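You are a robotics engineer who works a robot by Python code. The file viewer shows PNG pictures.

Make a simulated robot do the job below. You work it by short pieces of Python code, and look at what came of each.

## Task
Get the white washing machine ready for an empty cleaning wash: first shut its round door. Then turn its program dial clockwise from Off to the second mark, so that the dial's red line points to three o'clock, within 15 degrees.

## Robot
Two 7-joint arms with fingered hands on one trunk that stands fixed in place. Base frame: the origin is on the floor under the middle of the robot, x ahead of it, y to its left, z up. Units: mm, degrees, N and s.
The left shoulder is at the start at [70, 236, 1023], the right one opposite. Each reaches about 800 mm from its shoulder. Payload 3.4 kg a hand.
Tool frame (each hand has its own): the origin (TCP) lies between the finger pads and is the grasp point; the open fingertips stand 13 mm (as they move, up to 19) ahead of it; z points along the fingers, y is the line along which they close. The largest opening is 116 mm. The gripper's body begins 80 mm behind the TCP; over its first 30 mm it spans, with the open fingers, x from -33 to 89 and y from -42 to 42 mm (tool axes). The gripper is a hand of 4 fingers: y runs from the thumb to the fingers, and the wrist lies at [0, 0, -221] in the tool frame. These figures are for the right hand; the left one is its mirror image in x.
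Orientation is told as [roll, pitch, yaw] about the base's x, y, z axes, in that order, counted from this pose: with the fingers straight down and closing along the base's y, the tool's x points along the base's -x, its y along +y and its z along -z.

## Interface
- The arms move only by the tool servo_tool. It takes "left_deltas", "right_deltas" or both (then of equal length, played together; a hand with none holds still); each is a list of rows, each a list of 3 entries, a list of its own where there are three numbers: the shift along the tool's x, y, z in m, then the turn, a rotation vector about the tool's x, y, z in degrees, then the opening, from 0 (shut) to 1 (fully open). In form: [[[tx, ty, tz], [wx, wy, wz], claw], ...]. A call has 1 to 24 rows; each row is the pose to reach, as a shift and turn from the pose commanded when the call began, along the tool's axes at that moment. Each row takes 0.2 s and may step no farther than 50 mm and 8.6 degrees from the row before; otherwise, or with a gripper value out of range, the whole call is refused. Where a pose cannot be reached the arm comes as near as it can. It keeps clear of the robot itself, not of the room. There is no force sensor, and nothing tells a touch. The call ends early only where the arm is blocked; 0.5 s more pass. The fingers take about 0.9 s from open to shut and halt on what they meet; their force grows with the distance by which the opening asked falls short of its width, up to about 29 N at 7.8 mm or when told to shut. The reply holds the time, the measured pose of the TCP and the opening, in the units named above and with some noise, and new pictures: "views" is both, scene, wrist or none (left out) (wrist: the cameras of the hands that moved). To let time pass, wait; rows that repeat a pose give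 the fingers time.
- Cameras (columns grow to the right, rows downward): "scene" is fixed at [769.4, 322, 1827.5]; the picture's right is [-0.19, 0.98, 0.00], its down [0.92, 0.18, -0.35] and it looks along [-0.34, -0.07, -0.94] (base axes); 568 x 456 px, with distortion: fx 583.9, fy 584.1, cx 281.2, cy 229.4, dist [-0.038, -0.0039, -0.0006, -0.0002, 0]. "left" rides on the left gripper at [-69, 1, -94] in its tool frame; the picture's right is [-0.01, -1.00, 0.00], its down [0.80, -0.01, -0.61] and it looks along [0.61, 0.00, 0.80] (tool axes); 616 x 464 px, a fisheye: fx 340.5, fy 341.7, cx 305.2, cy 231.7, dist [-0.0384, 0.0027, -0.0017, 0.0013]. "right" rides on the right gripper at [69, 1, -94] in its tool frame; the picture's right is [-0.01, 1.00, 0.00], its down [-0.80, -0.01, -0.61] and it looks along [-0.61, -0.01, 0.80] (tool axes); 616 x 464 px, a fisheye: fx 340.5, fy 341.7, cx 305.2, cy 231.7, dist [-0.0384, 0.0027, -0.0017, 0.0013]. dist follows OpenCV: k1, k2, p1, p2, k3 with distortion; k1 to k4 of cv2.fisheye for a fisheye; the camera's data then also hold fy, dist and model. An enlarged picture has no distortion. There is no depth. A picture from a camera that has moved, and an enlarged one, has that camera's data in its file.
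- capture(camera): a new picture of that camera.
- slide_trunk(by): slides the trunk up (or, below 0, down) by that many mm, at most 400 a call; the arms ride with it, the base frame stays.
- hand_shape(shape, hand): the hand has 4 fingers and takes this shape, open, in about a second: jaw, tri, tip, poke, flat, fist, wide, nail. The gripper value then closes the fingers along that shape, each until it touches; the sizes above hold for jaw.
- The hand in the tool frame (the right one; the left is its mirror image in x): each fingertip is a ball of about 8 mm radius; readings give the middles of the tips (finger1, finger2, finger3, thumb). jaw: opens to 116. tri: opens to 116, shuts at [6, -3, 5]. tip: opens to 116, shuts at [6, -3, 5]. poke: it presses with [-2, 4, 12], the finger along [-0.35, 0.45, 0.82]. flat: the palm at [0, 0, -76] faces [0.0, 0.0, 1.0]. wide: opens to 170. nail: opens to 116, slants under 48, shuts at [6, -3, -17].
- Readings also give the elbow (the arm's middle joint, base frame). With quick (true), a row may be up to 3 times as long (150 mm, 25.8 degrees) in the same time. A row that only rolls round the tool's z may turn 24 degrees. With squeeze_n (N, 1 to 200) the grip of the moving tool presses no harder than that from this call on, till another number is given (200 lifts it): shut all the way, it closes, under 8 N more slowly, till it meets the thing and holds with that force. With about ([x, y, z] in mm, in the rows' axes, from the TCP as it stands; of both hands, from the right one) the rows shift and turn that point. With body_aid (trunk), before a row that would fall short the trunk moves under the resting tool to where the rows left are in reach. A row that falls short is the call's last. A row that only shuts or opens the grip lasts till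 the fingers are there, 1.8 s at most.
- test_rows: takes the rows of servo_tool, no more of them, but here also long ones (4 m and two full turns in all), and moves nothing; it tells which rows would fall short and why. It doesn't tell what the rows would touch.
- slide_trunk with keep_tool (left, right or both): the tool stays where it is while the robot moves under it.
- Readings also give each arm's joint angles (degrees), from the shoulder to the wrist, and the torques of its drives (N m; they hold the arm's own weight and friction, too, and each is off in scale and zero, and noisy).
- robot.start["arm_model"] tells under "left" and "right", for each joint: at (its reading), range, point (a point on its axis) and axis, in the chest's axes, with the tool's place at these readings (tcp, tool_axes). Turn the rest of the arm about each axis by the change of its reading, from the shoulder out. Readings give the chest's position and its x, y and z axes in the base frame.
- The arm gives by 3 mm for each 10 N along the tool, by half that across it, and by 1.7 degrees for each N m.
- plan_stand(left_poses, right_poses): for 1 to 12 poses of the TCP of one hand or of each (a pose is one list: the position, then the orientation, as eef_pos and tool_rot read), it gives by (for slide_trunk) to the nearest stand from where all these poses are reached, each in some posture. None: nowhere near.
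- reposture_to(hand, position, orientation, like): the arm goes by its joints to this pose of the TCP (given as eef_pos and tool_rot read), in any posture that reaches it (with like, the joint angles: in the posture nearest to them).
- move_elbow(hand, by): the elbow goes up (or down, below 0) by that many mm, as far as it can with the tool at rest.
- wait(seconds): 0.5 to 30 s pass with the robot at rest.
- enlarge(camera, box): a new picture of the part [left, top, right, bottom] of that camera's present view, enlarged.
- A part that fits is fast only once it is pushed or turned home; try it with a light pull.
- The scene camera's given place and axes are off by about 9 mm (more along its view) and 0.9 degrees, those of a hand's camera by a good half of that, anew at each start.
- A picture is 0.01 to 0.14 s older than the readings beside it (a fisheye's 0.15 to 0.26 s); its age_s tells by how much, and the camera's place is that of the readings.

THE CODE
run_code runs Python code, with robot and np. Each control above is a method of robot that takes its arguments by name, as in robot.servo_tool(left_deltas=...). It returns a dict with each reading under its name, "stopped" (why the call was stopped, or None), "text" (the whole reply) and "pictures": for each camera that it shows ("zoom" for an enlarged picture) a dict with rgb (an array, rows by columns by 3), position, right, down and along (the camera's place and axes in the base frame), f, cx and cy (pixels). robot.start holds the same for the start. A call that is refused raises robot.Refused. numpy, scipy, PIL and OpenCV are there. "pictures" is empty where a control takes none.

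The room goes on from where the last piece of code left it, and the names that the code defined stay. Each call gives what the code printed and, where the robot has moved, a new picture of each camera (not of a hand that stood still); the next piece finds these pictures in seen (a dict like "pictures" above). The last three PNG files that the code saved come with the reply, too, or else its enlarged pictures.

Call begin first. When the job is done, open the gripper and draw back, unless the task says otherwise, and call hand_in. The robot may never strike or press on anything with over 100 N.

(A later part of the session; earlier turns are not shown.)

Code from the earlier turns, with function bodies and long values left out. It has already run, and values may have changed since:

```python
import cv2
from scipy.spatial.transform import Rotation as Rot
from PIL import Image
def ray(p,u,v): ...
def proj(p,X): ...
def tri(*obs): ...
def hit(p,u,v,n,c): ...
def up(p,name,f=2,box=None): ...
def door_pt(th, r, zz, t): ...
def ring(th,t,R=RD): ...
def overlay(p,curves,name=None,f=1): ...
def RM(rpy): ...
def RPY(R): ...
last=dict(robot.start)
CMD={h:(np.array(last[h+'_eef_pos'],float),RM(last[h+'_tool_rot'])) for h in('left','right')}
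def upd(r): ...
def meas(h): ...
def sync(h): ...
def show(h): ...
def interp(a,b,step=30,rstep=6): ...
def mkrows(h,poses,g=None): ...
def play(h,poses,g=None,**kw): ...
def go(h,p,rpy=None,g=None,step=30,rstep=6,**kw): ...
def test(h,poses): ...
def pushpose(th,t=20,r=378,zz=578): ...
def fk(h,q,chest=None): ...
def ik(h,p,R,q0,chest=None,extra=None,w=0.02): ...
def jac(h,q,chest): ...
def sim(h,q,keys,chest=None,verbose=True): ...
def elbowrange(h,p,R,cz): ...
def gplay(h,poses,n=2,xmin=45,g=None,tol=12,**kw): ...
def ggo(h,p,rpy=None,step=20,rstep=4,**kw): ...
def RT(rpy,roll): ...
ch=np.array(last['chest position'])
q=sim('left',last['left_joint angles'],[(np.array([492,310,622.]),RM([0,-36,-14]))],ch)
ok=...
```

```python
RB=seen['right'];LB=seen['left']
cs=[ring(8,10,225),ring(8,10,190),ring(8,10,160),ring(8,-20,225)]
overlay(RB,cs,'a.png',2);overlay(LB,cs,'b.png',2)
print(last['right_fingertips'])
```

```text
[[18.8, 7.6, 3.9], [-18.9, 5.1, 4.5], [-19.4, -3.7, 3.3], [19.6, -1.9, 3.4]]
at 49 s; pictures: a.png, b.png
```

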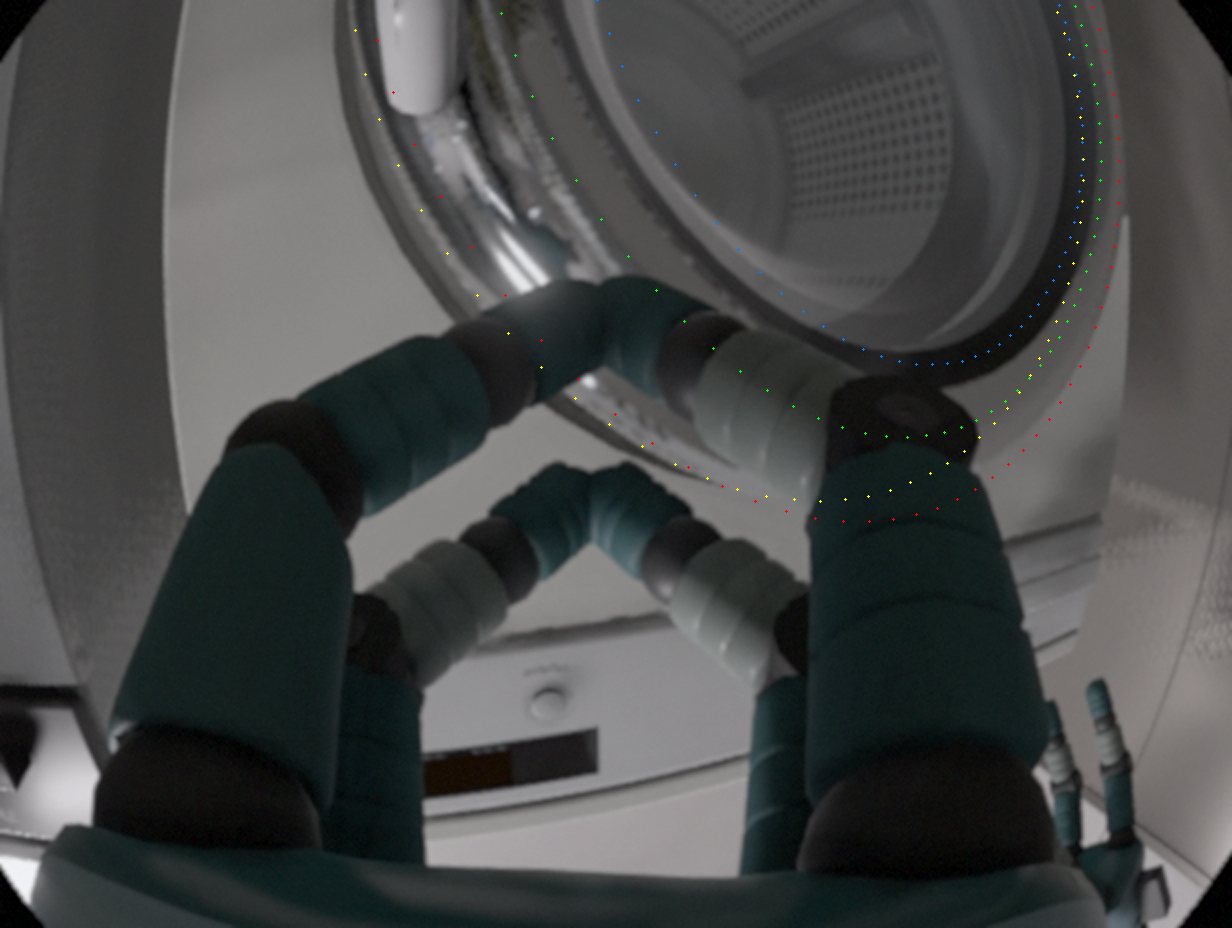

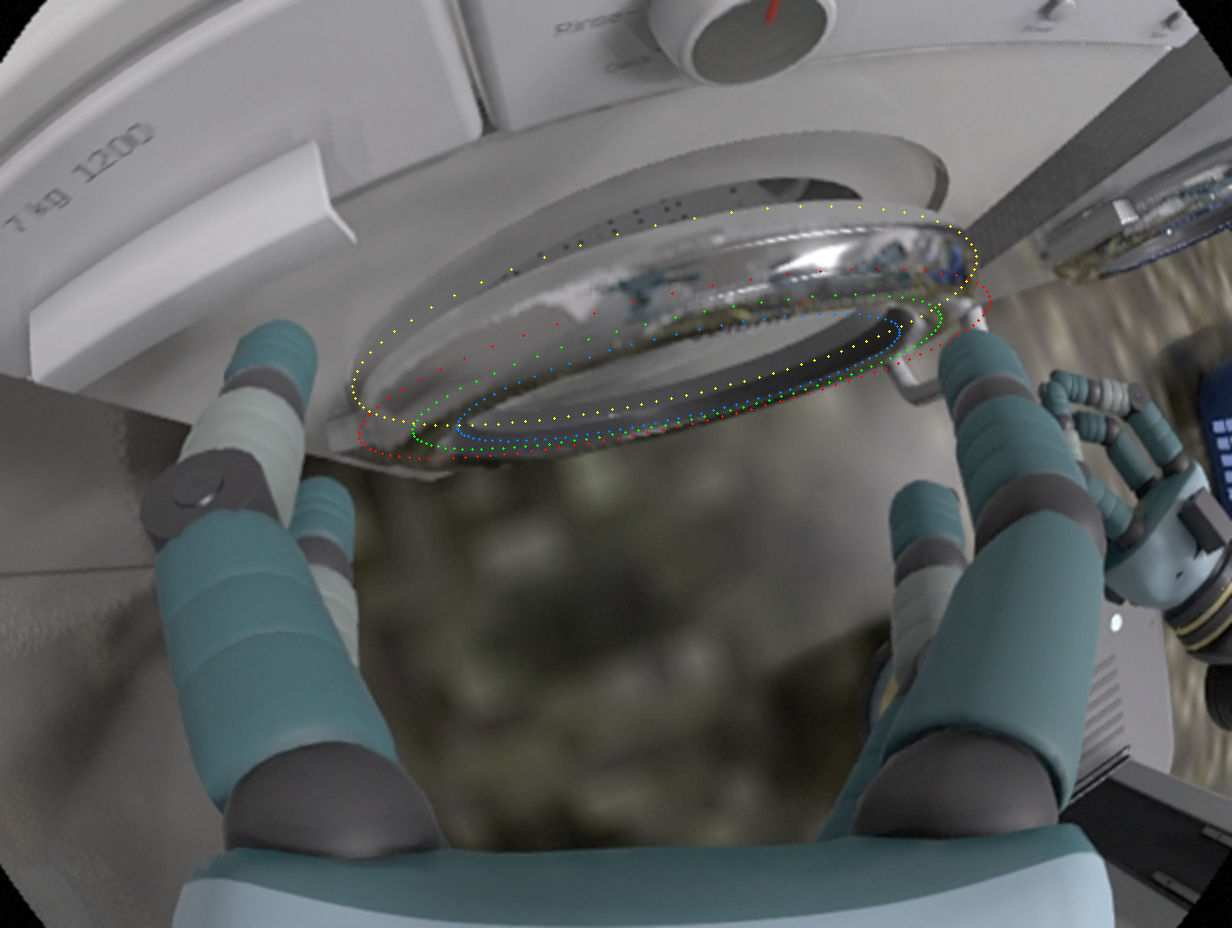

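```python
ok=ggo('right',[500,218,560],[0,-70,14],step=15,n=6)
for x in (515,530,542,550,556,561):
    ok=ggo('right',[x,216,560],step=5,n=6,tol=6)
    if not ok: break
r=robot.capture(camera='left');up(r['pictures']['left'],'a.png',1.5)
```

```text
[501.2 216.9 556.7] err [ 1.2 -1.1 -3.3] elbow [ 280.2 -121.3  733.5] tau [8.88, -5.9, 4.3, 1.66, -0.76, -0.01, -0.19]
right pos [501.2 216.9 556.7] rot [  0.1 -70.3  13.7] gap 0.0 err [ 1.2 -1.1 -3.3] elbow [ 280.2 -121.3  733.5]
   q [  59.8  -19.1 -107.6   64.8   -7.9  -73.5   13. ] tau [8.88, -5.9, 4.3, 1.66, -0.76, -0.01, -0.19] chest z 867.5 stopped None
   [515.4 215.8 559.2] err [ 0.4 -0.2 -0.8] elbow [ 286.  -118.6  739. ] tau [9.87, -4.78, 4.38, 1.4, -0.79, 0.04, -0.15]
right pos [515.4 215.8 559.2] rot [  0.1 -70.2  13.7] gap 0.0 err [ 0.4 -0.2 -0.8] elbow [ 286.  -118.6  739. ]
   q [  61.5  -19.2 -108.    62.9   -6.2  -71.2   13.5] tau [9.87, -4.78, 4.38, 1.4, -0.79, 0.04, -0.15] chest z 867.8 stopped None
   [529.4 215.6 559.1] err [-0.6 -0.4 -0.9] elbow [ 284.9 -117.2  740.7] tau [10.23, -5.6, 3.85, 1.4, -0.77, 0.03, -0.17]
right pos [529.4 215.6 559.1] rot [  0.1 -70.2  13.7] gap 0.0 err [-0.6 -0.4 -0.9] elbow [ 284.9 -117.2  740.7]
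   q [  61.7  -19.6 -107.4   59.9   -6.1  -68.5   13.2] tau [10.23, -5.6, 3.85, 1.4, -0.77, 0.03, -0.17] chest z 867.8 stopped None
   [540.  216.2 559.8] err [-2.   0.2 -0.2] elbow [ 284.1 -116.5  745.5] tau [10.3, -5.3, 3.83, 1.3, -0.71, 0.03, -0.16]
right pos [540.  216.2 559.8] rot [  0.2 -70.2  13.7] gap 0.0 err [-2.   0.2 -0.2] elbow [ 284.1 -116.5  745.5]
   q [  61.8  -20.2 -106.9   57.1   -6.   -66.1   12.9] tau [10.3, -5.3, 3.83, 1.3, -0.71, 0.03, -0.16] chest z 867.8 stopped None
   [540.1 215.8 559.8] err [-9.9 -0.2 -0.2] elbow [ 284.1 -116.5  745.5] tau [10.41, -4.95, 3.88, 1.65, -0.75, -0.09, -0.15]
ERR GUARD
right pos [540.1 215.8 559.8] rot [  0.1 -70.2  13.7] gap 0.0 err [-9.9 -0.2 -0.2] elbow [ 284.1 -116.5  745.5]
   q [  61.8  -20.2 -106.9   57.1   -6.   -66.2   12.9] tau [10.41, -4.95, 3.88, 1.65, -0.75, -0.09, -0.15] chest z 867.8 stopped None
at 55 s; pictures: scene, right, a.png
```

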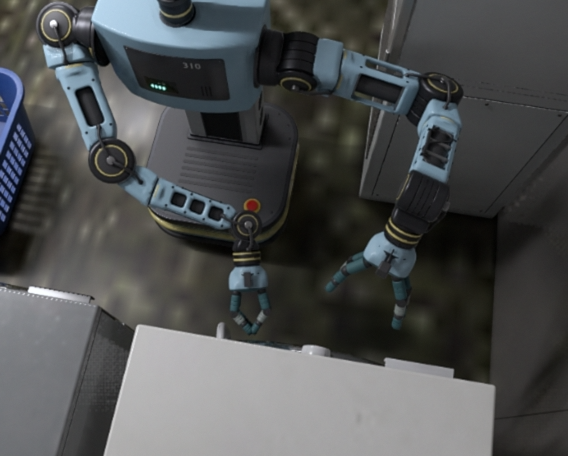

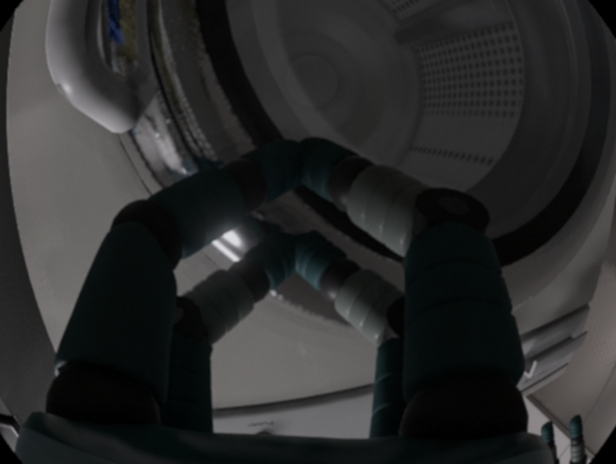

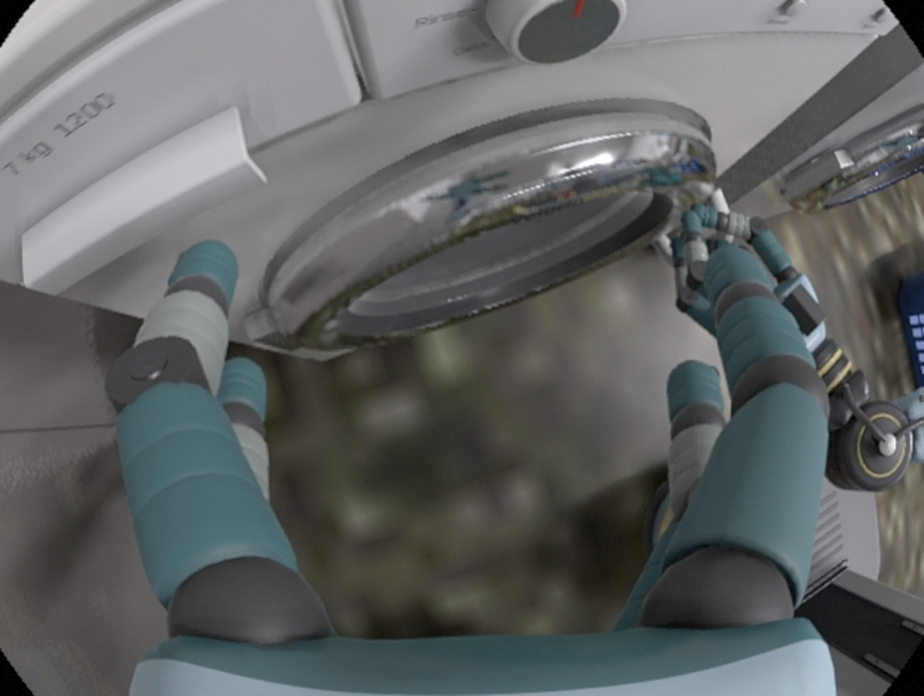

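```python
print(last['text'])
sync('right')
test('right',interp(CMD['right'],(np.array([580,216,560.]),CMD['right'][1]),5))
test('right',interp(CMD['right'],(np.array([540,212,560.]),RM([0,-70,25])),5,3)+[(np.array([580,212,560.]),RM([0,-70,25]))])
```

```text
clock: 54.6
left_eef_pos: [498.5, 429.4, 798.5]
left_tool_rot: [0.1, -42.1, -20.1]
left_finger_gap: 116.0
left_shape: jaw
left_fingertips: [[-19.8, 64.3, 4.8], [19.2, 66.3, 4.8], [18.9, -65.1, 4.8], [-18.4, -66.4, 4.6]]
left_joint angles: [-8.6, 78.6, 34.4, 107.5, 91.3, -75.7, 82.9]
left_joint torques: [5.84, 9.86, 6.52, 0.38, 0.21, 0.41, 0.0]
left_elbow: [91.2, 508.9, 823.1]
right_eef_pos: [540.1, 215.8, 559.8]
right_tool_rot: [0.1, -70.2, 13.7]
right_finger_gap: 0.0
right_shape: jaw
right_fingertips: [[18.8, 7.6, 3.9], [-18.9, 5.1, 4.5], [-19.4, -3.7, 3.3], [19.6, -1.9, 3.4]]
right_joint angles: [61.8, -20.2, -106.9, 57.1, -6.0, -66.2, 12.9]
right_joint torques: [10.41, -4.95, 3.88, 1.65, -0.75, -0.09, -0.15]
right_elbow: [284.1, -116.5, 745.5]
right hand out of reach, approached as far as the arm can: row 1 (row 1: the arm would meet the robot's body; short by 4.0 mm and 0.0 degrees)
right joints allow a turn about the tool's z of: [10.0, 0.0]
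trunk travel left (down, up): [-375.0, 565.0]
chest position: [2.0, 2.0, 867.8]
chest axes: [[1.0, 0.0, -0.0021], [0.0, 1.0, -0.0024], [0.0021, 0.0024, 1.0]]
right hand would fall short: row 1, 2, 3, 4, 5, 6, 7, 8 (row 1: the arm would meet the robot's body; short by 5.0 mm and 0.0 degrees; the last pose is in reach with the trunk moved by -50.0 mm; with body_aid the robot looks for a place from which the rows are in reach)
right fingertips at the last pose, as now bent (base frame): [[577.0, 223.0, 540.0], [590.0, 224.0, 576.0], [592.0, 215.0, 576.0], [578.0, 214.0, 541.0]]
every row is in reach
right fingertips at the last pose, as now bent (base frame): [[576.0, 218.0, 540.0], [588.0, 221.0, 576.0], [592.0, 213.0, 576.0], [579.0, 209.0, 541.0]]
at 55 s; pictures: scene
```

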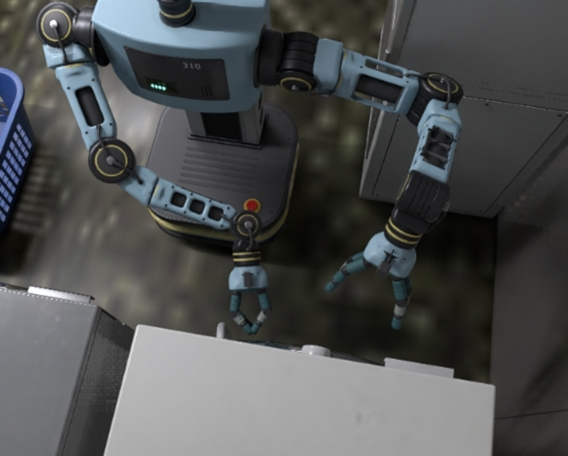

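```python
ggo('right',[535,213,560],[0,-71,19],step=5,n=6)
r=upd(robot.slide_trunk(by=-80,keep_tool='right'));sync('left');show('left');show('right')
test('right',interp(CMD['right'],(np.array([590,213,560.]),CMD['right'][1]),5))
```

```text
[535.9 211.4 559.8] err [ 0.9 -1.6 -0.2] elbow [ 296.9 -141.   744.9] tau [10.58, -4.26, 3.9, 1.65, -0.79, 0.06, -0.13]
right pos [535.9 211.4 559.8] rot [ -0.5 -70.7  19.3] gap 0.0 err [ 0.9 -1.6 -0.2] elbow [ 296.9 -141.   744.9]
   q [  63.4  -15.1 -107.9   64.5   -7.5  -63.8   12.8] tau [10.58, -4.26, 3.9, 1.65, -0.79, 0.06, -0.13] chest z 867.8 stopped None
left pos [500.  429.5 718.8] rot [  0.2 -42.1 -20.1] gap 116.0 err [0. 0. 0.] elbow [ 85.  508.4 750.8]
   q [-10.1  78.9  35.4 107.5  91.6 -75.1  82.8] tau [5.35, 9.45, 6.47, 0.55, 0.13, 0.49, -0.03] chest z 789.9 stopped None
right pos [535.7 211.9 560.3] rot [ -0.2 -70.6  19.2] gap 0.0 err [ 0.7 -1.1  0.3] elbow [ 315.5 -152.   698.9]
   q [  71.8  -11.6 -101.6   76.6    0.7  -70.     5.5] tau [10.06, -3.67, 4.75, 1.13, -0.82, 0.13, -0.09] chest z 789.9 stopped None
every row is in reach
right fingertips at the last pose, as now bent (base frame): [[586.0, 218.0, 540.0], [599.0, 221.0, 576.0], [602.0, 212.0, 576.0], [589.0, 210.0, 541.0]]
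at 57 s; pictures: scene, right, left
```

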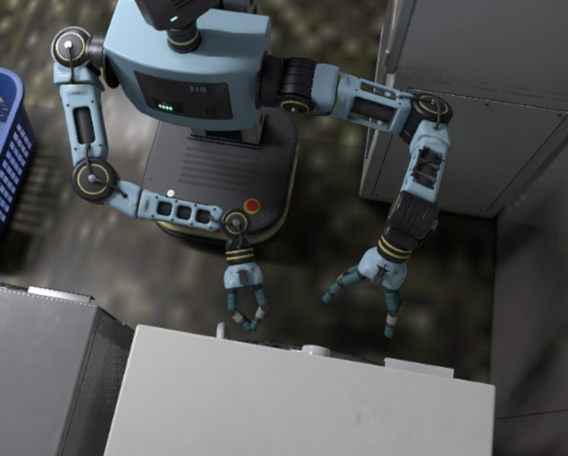

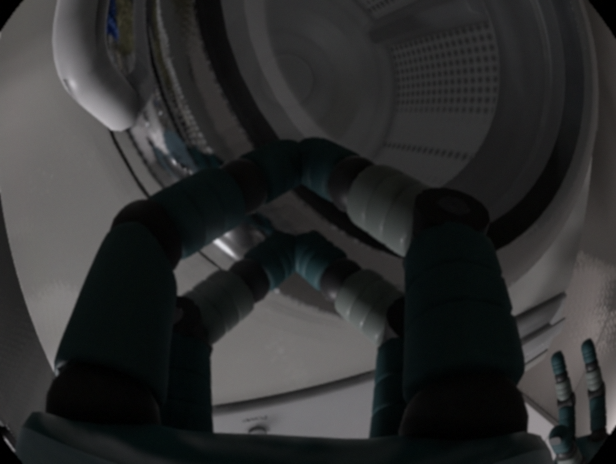

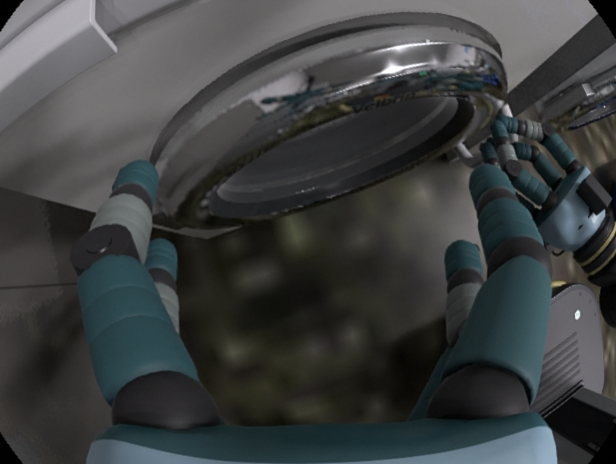

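```python
gaps=[]
def gapshot(lbl):
    Z=robot.enlarge(camera='left',box=[400,0,540,140])['pictures']['zoom']
    im=cv2.resize(((Z['rgb']/255.)**0.7*255).astype(np.uint8),(400,400),interpolation=cv2.INTER_AREA)
    cv2.putText(im,lbl,(5,390),0,0.8,(255,255,0),2);gaps.append(im);return Z
def sheet(ims,name,n=3):
    ims=list(ims)
    while len(ims)%n: ims.append(np.zeros_like(ims[0]))
    Image.fromarray(np.vstack([np.hstack(ims[i:i+n]) for i in range(0,len(ims),n)])).save(name)
def pstep(x):
    r=upd(robot.servo_tool(right_deltas=mkrows('right',interp(CMD['right'],(np.array([x,213,560.]),CMD['right'][1]),3))))
    CMD['right']=(np.array([x,213,560.]),CMD['right'][1])
    e=meas('right')[0]-CMD['right'][0]
    print(x,'err',e,'rot',last['right_tool_rot'],'tau',last['right_joint torques'],'tips',last['right_fingertips'],r['stopped'],'short' in r['text'])
    return e
gapshot('535')
for x in (541,546,550,554,558,562,566,570):
    e=pstep(x);gapshot(str(x))
    if e[0]<-5: break
sheet(gaps,'a.png')
```

```text
541 err [ 0.   0.3 -0.4] rot [-0.3, -70.7, 19.3] tau [10.17, -3.06, 4.63, 1.03, -0.83, 0.15, -0.07] tips [[18.8, 7.6, 3.9], [-18.9, 5.1, 4.5], [-19.4, -3.7, 3.3], [19.6, -1.9, 3.4]] None False
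546 err [ 0.1 -0.5 -1.6] rot [-0.4, -70.5, 19.3] tau [11.15, -3.32, 5.09, 1.02, -0.75, 0.12, -0.17] tips [[18.8, 7.6, 3.9], [-18.9, 5.1, 4.5], [-19.4, -3.7, 3.3], [19.6, -1.9, 3.4]] None False
550 err [ 0.3 -0.6 -1.1] rot [-0.4, -70.5, 19.3] tau [11.13, -3.37, 4.96, 0.96, -0.72, 0.19, -0.15] tips [[18.8, 7.6, 3.9], [-18.9, 5.1, 4.5], [-19.4, -3.7, 3.3], [19.6, -1.9, 3.4]] None False
554 err [-1.5 -0.9  1. ] rot [-0.2, -70.7, 19.3] tau [12.39, -0.88, 5.65, -0.46, -1.37, -0.1, -0.11] tips [[18.8, 7.6, 3.9], [-18.9, 5.1, 4.5], [-18.5, -4.2, 3.0], [19.6, -1.9, 3.4]] None False
558 err [-4.8 -1.2 -0.3] rot [-0.2, -70.9, 19.2] tau [14.83, 1.19, 6.79, -2.01, -1.89, -0.16, -0.13] tips [[18.8, 7.6, 3.9], [-18.8, 5.6, 4.1], [-18.7, -3.0, 2.5], [19.6, -1.9, 3.4]] None False
562 err [-5.9 -1.   0. ] rot [-0.1, -71.1, 19.5] tau [15.94, 2.13, 7.3, -3.19, -2.19, -0.24, -0.09] tips [[18.8, 7.6, 3.9], [-18.7, 6.3, 4.4], [-18.4, -1.9, 0.6], [19.6, -1.9, 3.4]] None False
at 62 s; pictures: scene, right, a.png
```

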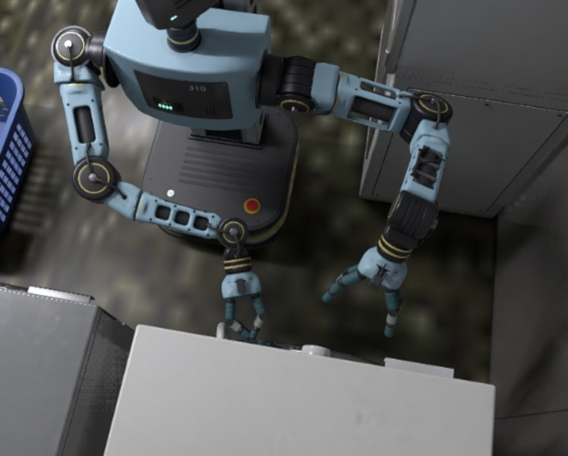

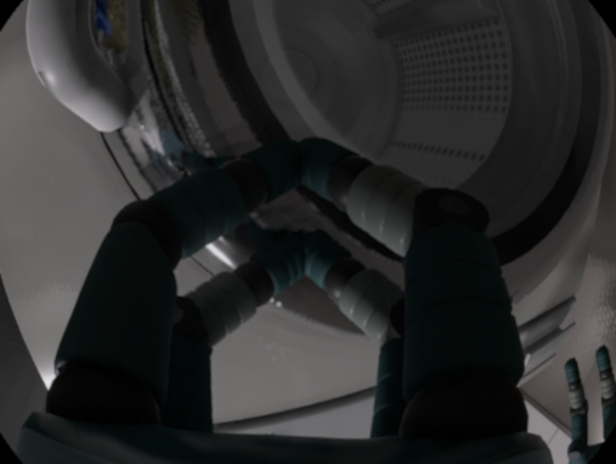

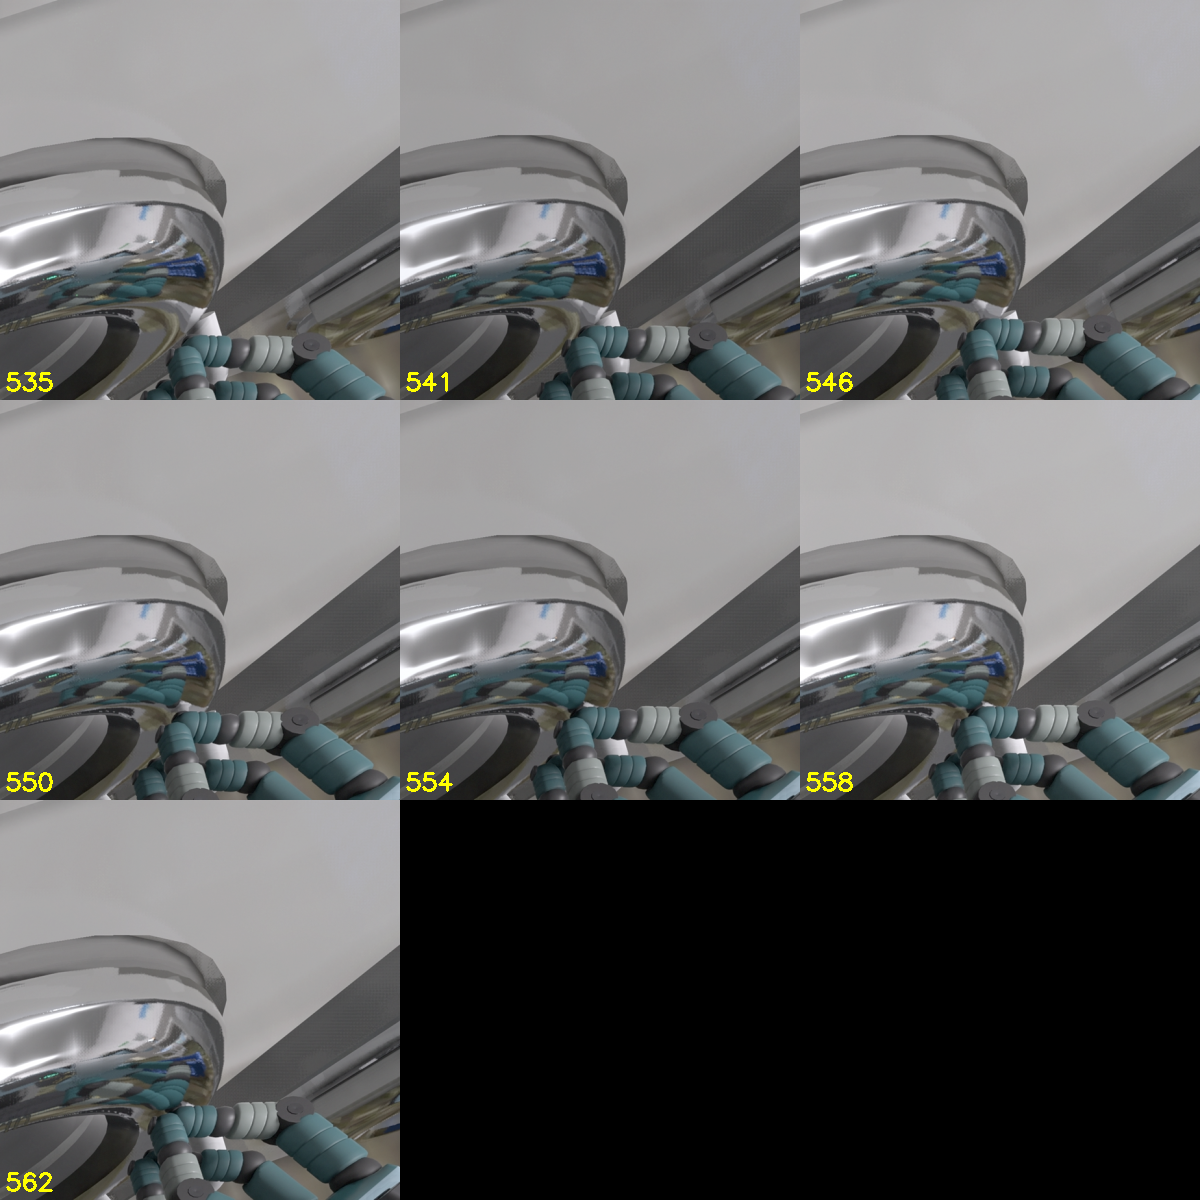

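```python
gaps=gaps[:1]
for x in (565,568,571,574,577,580,583,586):
    e0=meas('right')[0][0]-CMD['right'][0][0]
    e=pstep(x);gapshot(str(x))
    if e[0]<-13 or e[0]>e0+2 or last['stopped']: break
sheet(gaps,'a.png')
```

```text
565 err [-8.7 -1.   0. ] rot [-0.1, -71.1, 19.6] tau [17.78, 4.09, 8.23, -5.06, -2.7, -0.64, -0.06] tips [[18.8, 7.6, 3.9], [-18.7, 6.3, 4.4], [-18.4, -1.9, 0.6], [19.6, -1.9, 3.4]] None False
568 err [-11.6  -1.    0. ] rot [-0.2, -71.2, 19.9] tau [19.82, 6.01, 9.61, -6.96, -3.4, -0.75, 0.01] tips [[18.8, 7.6, 3.9], [-18.7, 6.3, 4.4], [-19.2, -1.1, 0.9], [19.6, -1.9, 3.4]] None False
571 err [-14.8  -0.7   0.1] rot [0.0, -71.3, 19.9] tau [21.39, 7.21, 10.13, -8.08, -3.64, -0.93, -0.02] tips [[18.8, 7.6, 3.9], [-18.7, 6.3, 4.4], [-19.2, -1.1, 0.9], [19.6, -1.9, 3.4]] None False
at 64 s; pictures: scene, a.png
```

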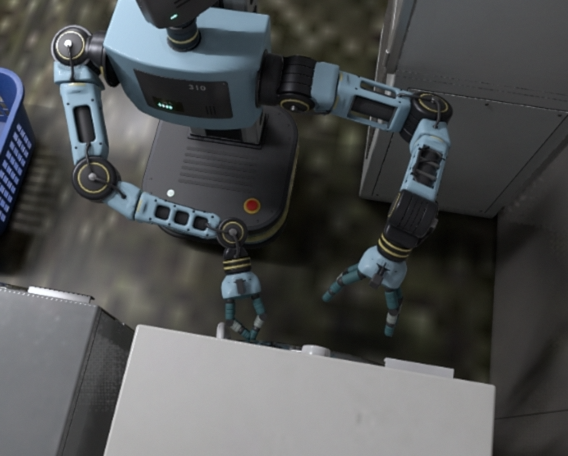

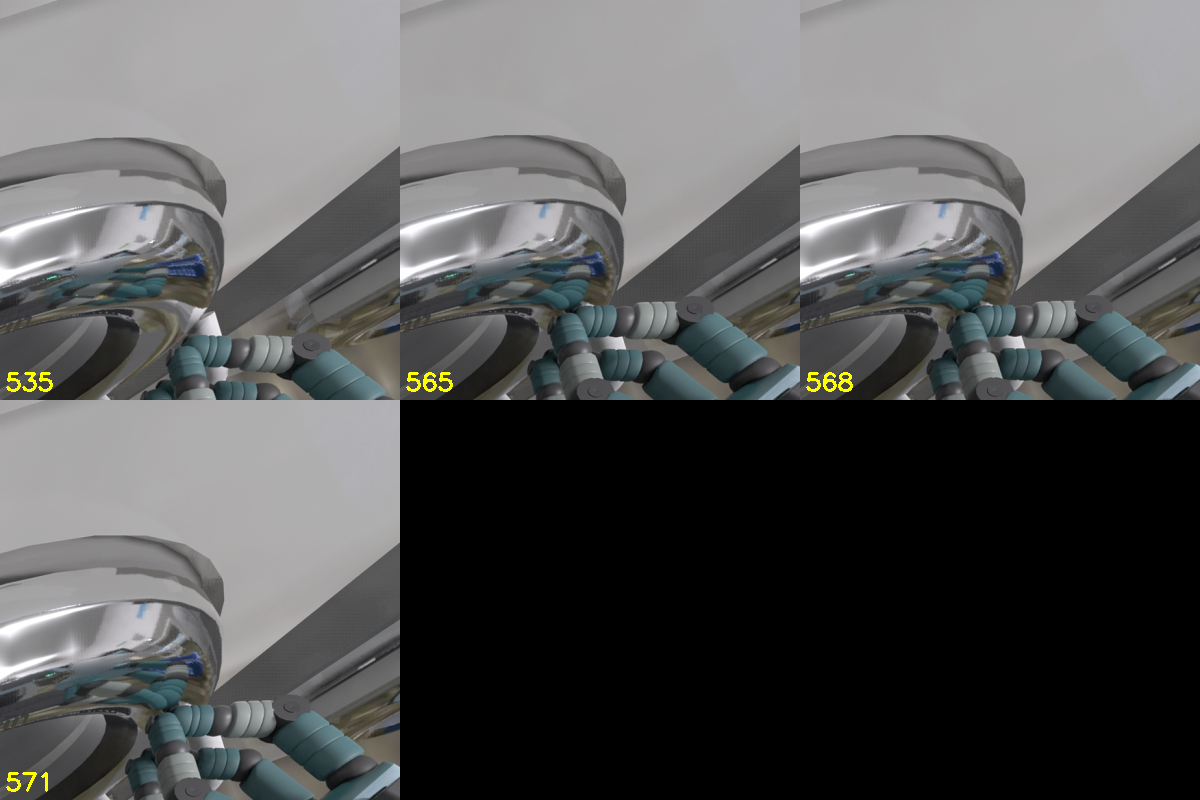

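```python
def force(h,dtau):
    p,R,J,pts=jac(h,last[h+'_joint angles'],None)
    Jv=J[:3]*180/np.pi/1000
    return np.linalg.lstsq(Jv.T,np.array(dtau),rcond=None)[0]
print(force('right',np.array(last['right_joint torques'])-np.array([11.13,-3.37,4.96,0.96,-0.72,0.19,-0.15])))
go('right',[545,213,560],step=6)
gaps=gaps[:1];gapshot('back')
go('right',[480,170,590],[0,-68,22],step=20)
gapshot('away');sheet(gaps,'a.png')
```

```text
[28.9  2.5  7.3]
right pos [547.2 213.7 558.5] rot [ -0.3 -70.7  19.3] gap 0.0 err [ 2.2  0.7 -1.5] elbow [ 316.9 -153.9  698.6]
   q [  71.2  -11.8 -100.7   74.     0.2  -67.7    4.5] tau [10.31, -3.8, 5.17, 1.66, -0.74, 0.02, -0.17] chest z 790.7 stopped None
right pos [480.1 170.6 590. ] rot [  0.  -67.7  22.2] gap 0.0 err [0.1 0.6 0. ] elbow [ 333.  -207.8  713.7]
   q [ 74.7   0.1 -99.3 101.4   4.5 -79.7   2.2] tau [9.65, -2.17, 5.51, 1.38, -0.83, 0.05, -0.09] chest z 790.7 stopped None
at 67 s; pictures: scene, right, a.png
```

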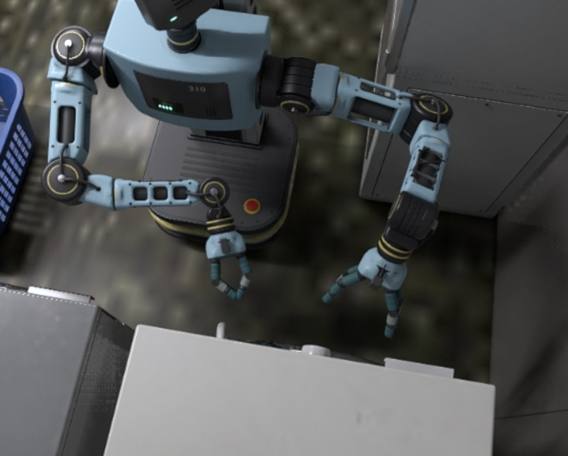

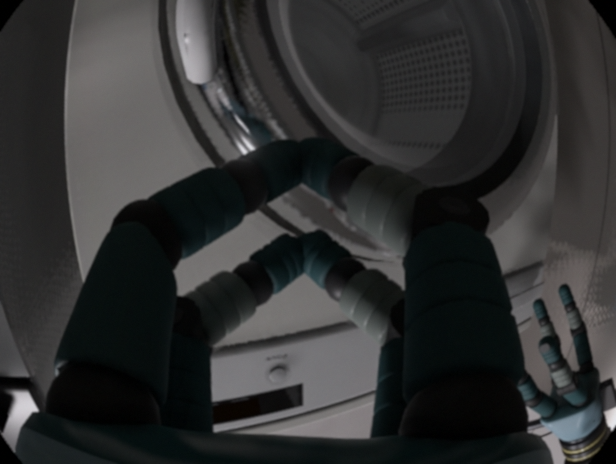

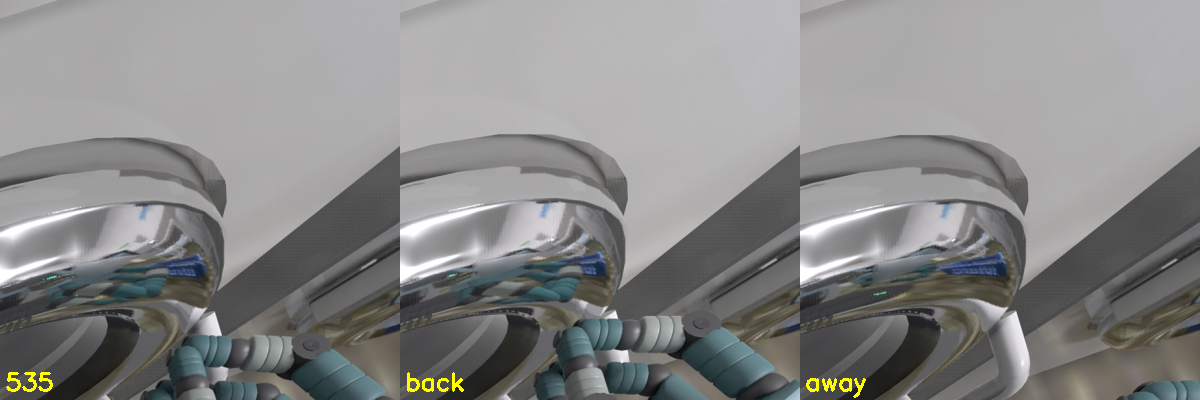

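```python
ggo('right',[430,20,640],[0,-45,35],step=25,n=6)
ok=ggo('left',[530,350,740],[0,-40,0],step=20,n=3)
r=robot.capture(camera='left');LC=r['pictures']['left']
ZD=robot.enlarge(camera='left',box=[110,10,500,260])['pictures']['zoom'];up(ZD,'a.png',2)
```

```text
[437.6  42.5 632.9] err [0.5 1.1 0. ] elbow [ 317.5 -352.4  768.5] tau [10.17, 0.28, 5.47, 0.35, -0.59, 0.4, -0.18]
   [431.   17.8 641. ] err [ 1.  -2.2  1. ] elbow [ 304.4 -375.4  780.5] tau [9.71, 0.21, 5.44, 0.49, -0.46, 0.33, -0.14]
right pos [431.   17.8 641. ] rot [  0.1 -45.   35. ] gap 0.0 err [ 1.  -2.2  1. ] elbow [ 304.4 -375.4  780.5]
   q [ 86.5  36.7 -85.9 133.1  48.7 -72.6 -23.4] tau [9.71, 0.21, 5.44, 0.49, -0.46, 0.33, -0.14] chest z 792.0 stopped None
   [513.7 391.2 729. ] err [-1.3  1.4 -0.4] elbow [ 94.8 513.3 796.3] tau [6.37, 9.31, 6.59, -0.36, -0.03, 0.45, 0.03]
   [529.2 352.3 739.8] err [-0.8  2.3 -0.2] elbow [118.  493.9 874.2] tau [7.53, 6.95, 6.54, -1.8, -0.23, 0.34, 0.03]
left pos [529.2 352.3 739.8] rot [ -0.1 -39.9   0.3] gap 116.0 err [-0.8  2.3 -0.2] elbow [118.  493.9 874.2]
   q [-15.1 106.2  29.6 116.3  86.6 -62.1 128.5] tau [7.53, 6.95, 6.54, -1.8, -0.23, 0.34, 0.03] chest z 792.0 stopped None
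at 72 s; pictures: scene, right, left, a.png
```

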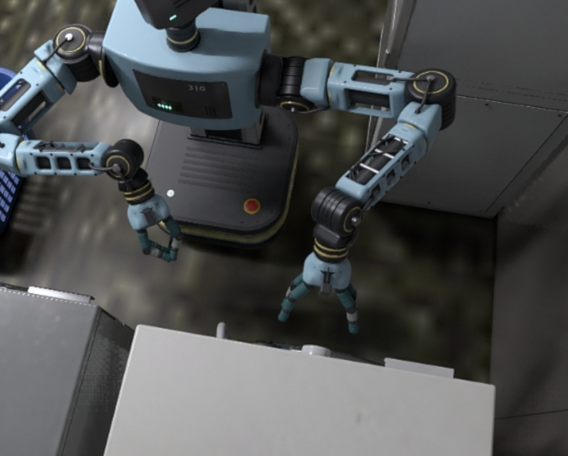

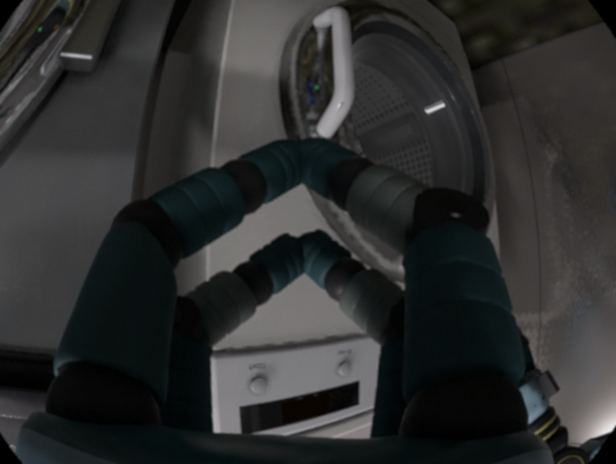

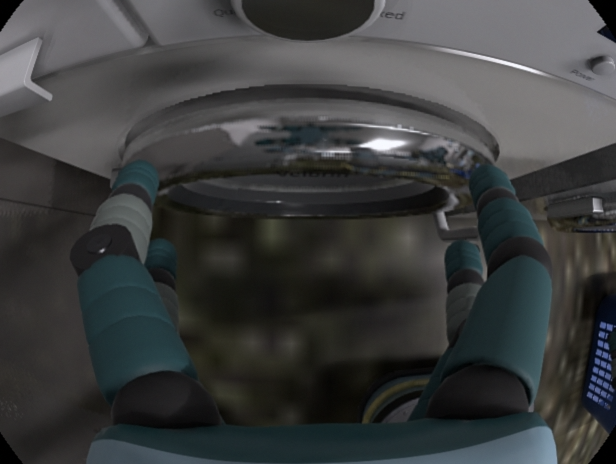

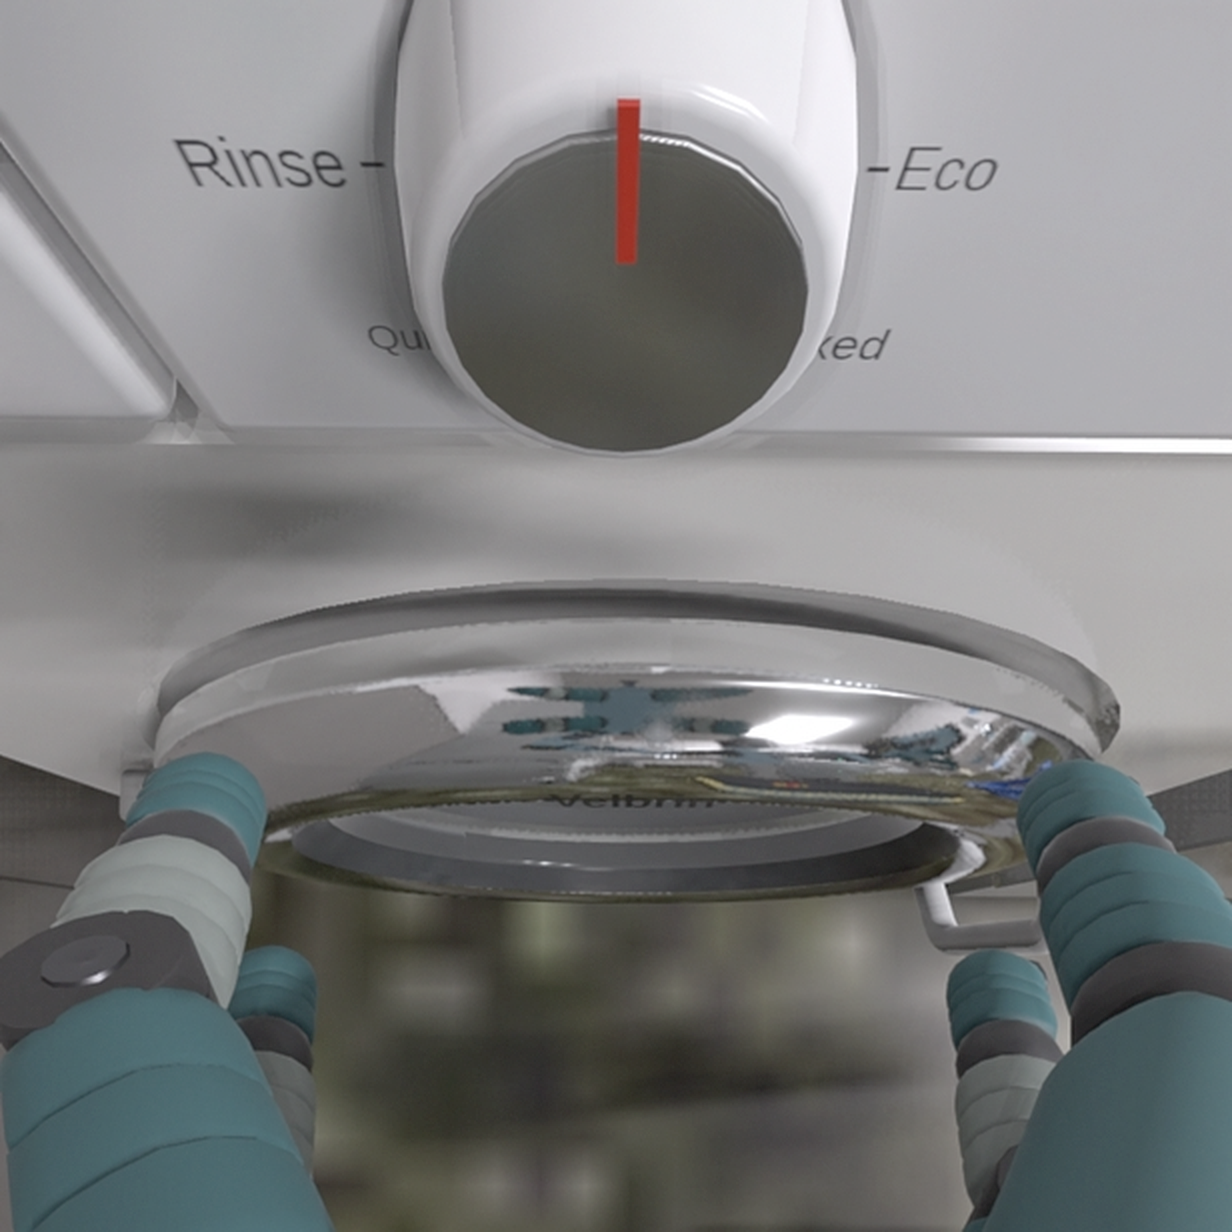

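```python
ZL=robot.enlarge(camera='left',box=[110,70,310,230])['pictures']['zoom']
ZR2=robot.enlarge(camera='left',box=[310,70,510,230])['pictures']['zoom']
# rectified top view: project on horizontal plane z=440 for a metric, pinhole-like picture
def topview(Zs,zc=440,x0=500,x1=760,y0=40,y1=660,sc=2):
    ys=np.arange(y1,y0,-1/sc);xs=np.arange(x1,x0,-1/sc)
    Y,X=np.meshgrid(ys,xs);P=np.stack([X.ravel(),Y.ravel(),np.full(X.size,zc)],1)
    out=np.zeros((*X.shape,3),np.uint8)
    for Z in Zs:
        uv=proj(Z,P).reshape(*X.shape,2).astype(np.float32)
        im=cv2.remap(Z['rgb'],uv[...,0],uv[...,1],cv2.INTER_CUBIC)
        m=(uv[...,0]>1)&(uv[...,1]>1)&(uv[...,0]<Z['rgb'].shape[1]-2)&(uv[...,1]<Z['rgb'].shape[0]-2)
        out[m]=im[m]
    return ((out/255.)**0.7*255).astype(np.uint8)
T=topview([ZD,ZL,ZR2])
Image.fromarray(T).save('a.png')
```

```text
at 72 s; pictures: a.png
```

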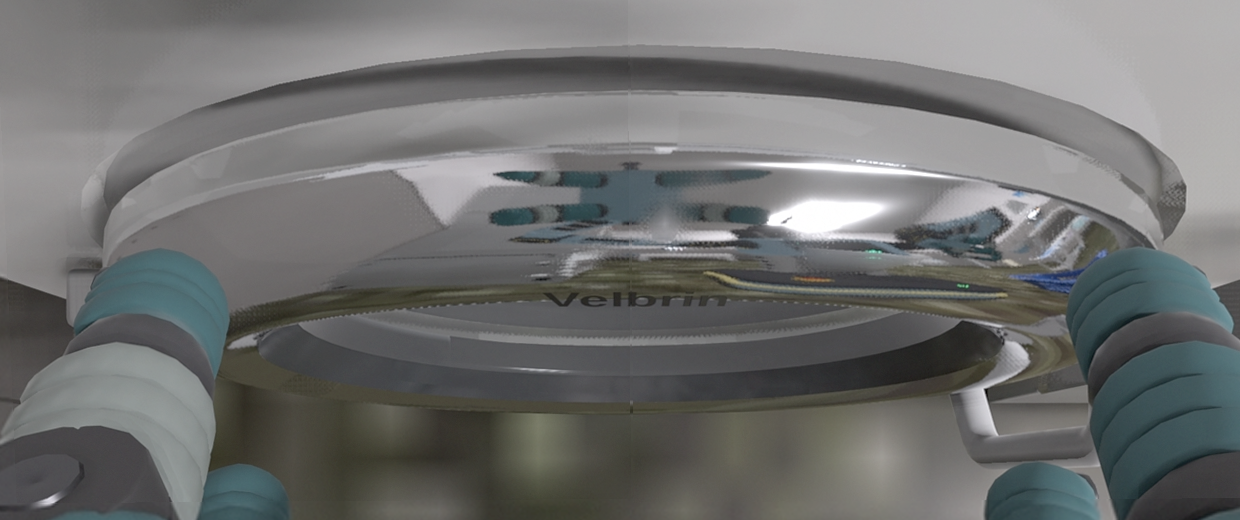

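```python
import warnings;warnings.filterwarnings('ignore')
print('dial face',tri((ZD,312.5,143),(LB,375,20)))
for cz in (792,870,950):
    print('--',cz)
    q=np.array(last['left_joint angles'])
    for c in np.linspace(792,cz,6): q=sim('left',q,[CMD['left']],[2.5,1,c],verbose=False)
    print(q,fk('left',q,[2.5,1,cz])[2][3])
    sim('left',q,[(np.array([540,352,780.]),RM([0,-65,0])),(np.array([555,352,790.]),RM([0,-90,0])),(np.array([595,352,790.]),RM([0,-90,0])),(np.array([595,352,790.]),RT([0,-90,0],95))],[2.5,1,cz])
```

```text
dial face (array([596.8, 353.1, 770.3]), array([2.5, 2.5]))
-- 792
[-15.9 107.3  29.8 115.4  87.2 -61.3 128.3] [120.  492.1 876.9]
[540. 352. 780.] [  0. -65.   0.] q [ -9.7  86.1  27.8 128.3  55.7 -55.8 135.8] elbow [ 94.3 509.  783.1] err 0 minx 94
[555. 352. 790.] [  0. -90.   0.] q [ -9.7  67.3  17.9 132.   14.2 -39.1 147.2] elbow [ 80.7 491.1 692. ] err 0 minx 81
[595. 352. 790.] [  0. -90.   0.] q [ 11.4  71.6  -4.2 123.4  10.8 -37.5 152.9] elbow [115.6 494.1 711.4] err 0 minx 81
[595. 352. 790.] [ 90.   5. -90.] q [ 29.2  84.6 -27.7 123.4   2.4 -36.1  78.3] elbow [111.4 506.3 770.8] err 0 minx 81
-- 870
[-21.9 103.4  23.9 119.8  74.6 -53.6 134.6] [122.3 498.5 930.1]
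[540. 352. 780.] [  0. -65.   0.] q [-18.   78.2  23.  130.8  40.4 -50.2 139. ] elbow [ 81.4 505.3 819.8] err 0 minx 81
[555. 352. 790.] [  0. -90.   0.] q [-14.4  54.8  11.7 129.5  -0.1 -31.3 145.8] elbow [ 59.4 462.1 715.2] err 0 minx 59
[595. 352. 790.] [  0. -90.   0.] q [ -0.   55.8  -0.1 121.   -0.3 -31.  146.1] elbow [ 98.7 461.5 716.6] err 0 minx 59
[595. 352. 790.] [ 90.   5. -90.] q [ 13.9  79.8 -24.9 121.  -19.7 -35.1  92. ] elbow [109.9 502.3 818.1] err 0 minx 59
-- 950
[-33.6 105.2  20.4 119.7  60.5 -42.7 145.3] [ 137.4  496.6 1003.3]
[540. 352. 780.] [  0. -65.   0.] q [-31.   82.9  17.8 128.5  18.9 -39.3 158.3] elbow [ 80.6 507.7 914.9] err 0 minx 81
[555. 352. 790.] [  0. -90.   0.] q [-18.2  53.8   2.3 122.3 -30.8 -24.5 171.4] elbow [ 47.3 456.8 789. ] err 0 minx 47
[595. 352. 790.] [  0. -90.   0.] q [ -4.1  54.2  -7.9 114.2 -28.3 -24.3 170. ] elbow [ 86.7 454.9 785.7] err 0 minx 47
[595. 352. 790.] [ 90.   5. -90.] q [ 12.7  73.4 -34.7 114.2 -41.3 -35.4 106. ] elbow [113.7 492.8 864.4] err 0 minx 47
at 72 s; pictures: none, as the robot has not moved
```

```python
ok=ggo('left',[535,352,765],[0,-65,0],step=20,n=3)
def zoomat(cam,P,half=80):
    c=robot.capture(camera=cam)['pictures'][cam];u,v=proj(c,P)[0]
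    b=[int(max(0,u-half)),int(max(0,v-half)),int(min(615,u+half)),int(min(463,v+half))]
    return robot.enlarge(camera=cam,box=b)['pictures']['zoom']
D1=zoomat('left',[592,353,772],100);Image.fromarray(D1['rgb']).save('a.png')
if ok: ok=ggo('left',[548,352,770],[0,-90,0],step=20,n=2)
D2=zoomat('left',[592,353,772],100);Image.fromarray(D2['rgb']).save('b.png')
```

```text
[532.2 351.1 750.7] err [ 0.1  0.2 -0. ] elbow [104.  509.5 837.1] tau [6.77, 7.47, 6.68, -1.2, -0.31, 0.3, 0.03]
   [533.2 350.9 761. ] err [-1.1 -0.8 -0.4] elbow [ 93.3 511.7 780.3] tau [5.46, 7.55, 6.69, -0.43, -0.38, 0.35, -0.04]
   [535.7 351.1 766.3] err [ 0.7 -0.9  1.3] elbow [ 89.9 511.3 762.7] tau [5.68, 7.67, 6.26, -0.1, -0.41, 0.43, 0.03]
left pos [535.7 351.1 766.3] rot [  0.1 -65.   -0.1] gap 116.0 err [ 0.7 -0.9  1.3] elbow [ 89.9 511.3 762.7]
   q [-10.2  81.9  27.3 130.7  52.2 -57.3 135.3] tau [5.68, 7.67, 6.26, -0.1, -0.41, 0.43, 0.03] chest z 792.0 stopped None
   [537.5 352.3 767.2] err [-1.2  0.3  0.8] elbow [ 84.8 503.6 731.4] tau [5.07, 7.5, 6.26, 0.48, -0.38, 0.47, 0.02]
   [541.5 351.9 766.9] err [-0.9 -0.1 -1. ] elbow [ 74.3 498.7 708.2] tau [4.84, 7.13, 5.99, 1.02, -0.41, 0.44, 0.01]
   [545.2 351.7 769.6] err [-0.9 -0.3  0.3] elbow [ 70.3 486.3 681.5] tau [5.67, 6.91, 5.78, 1.29, -0.35, 0.42, 0.04]
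   [547.  351.3 769.5] err [-1.  -0.7 -0.5] elbow [ 66.1 477.7 664.1] tau [4.79, 7.49, 5.94, 1.88, -0.33, 0.4, 0.01]
left pos [547.  351.3 769.5] rot [  4.5 -89.8  -4.3] gap 116.0 err [-1.  -0.7 -0.5] elbow [ 66.1 477.7 664.1]
   q [-12.3  61.2  18.7 134.   12.7 -38.9 142.5] tau [4.79, 7.49, 5.94, 1.88, -0.33, 0.4, 0.01] chest z 792.0 stopped None
at 79 s; pictures: scene, left, a.png, b.png
```

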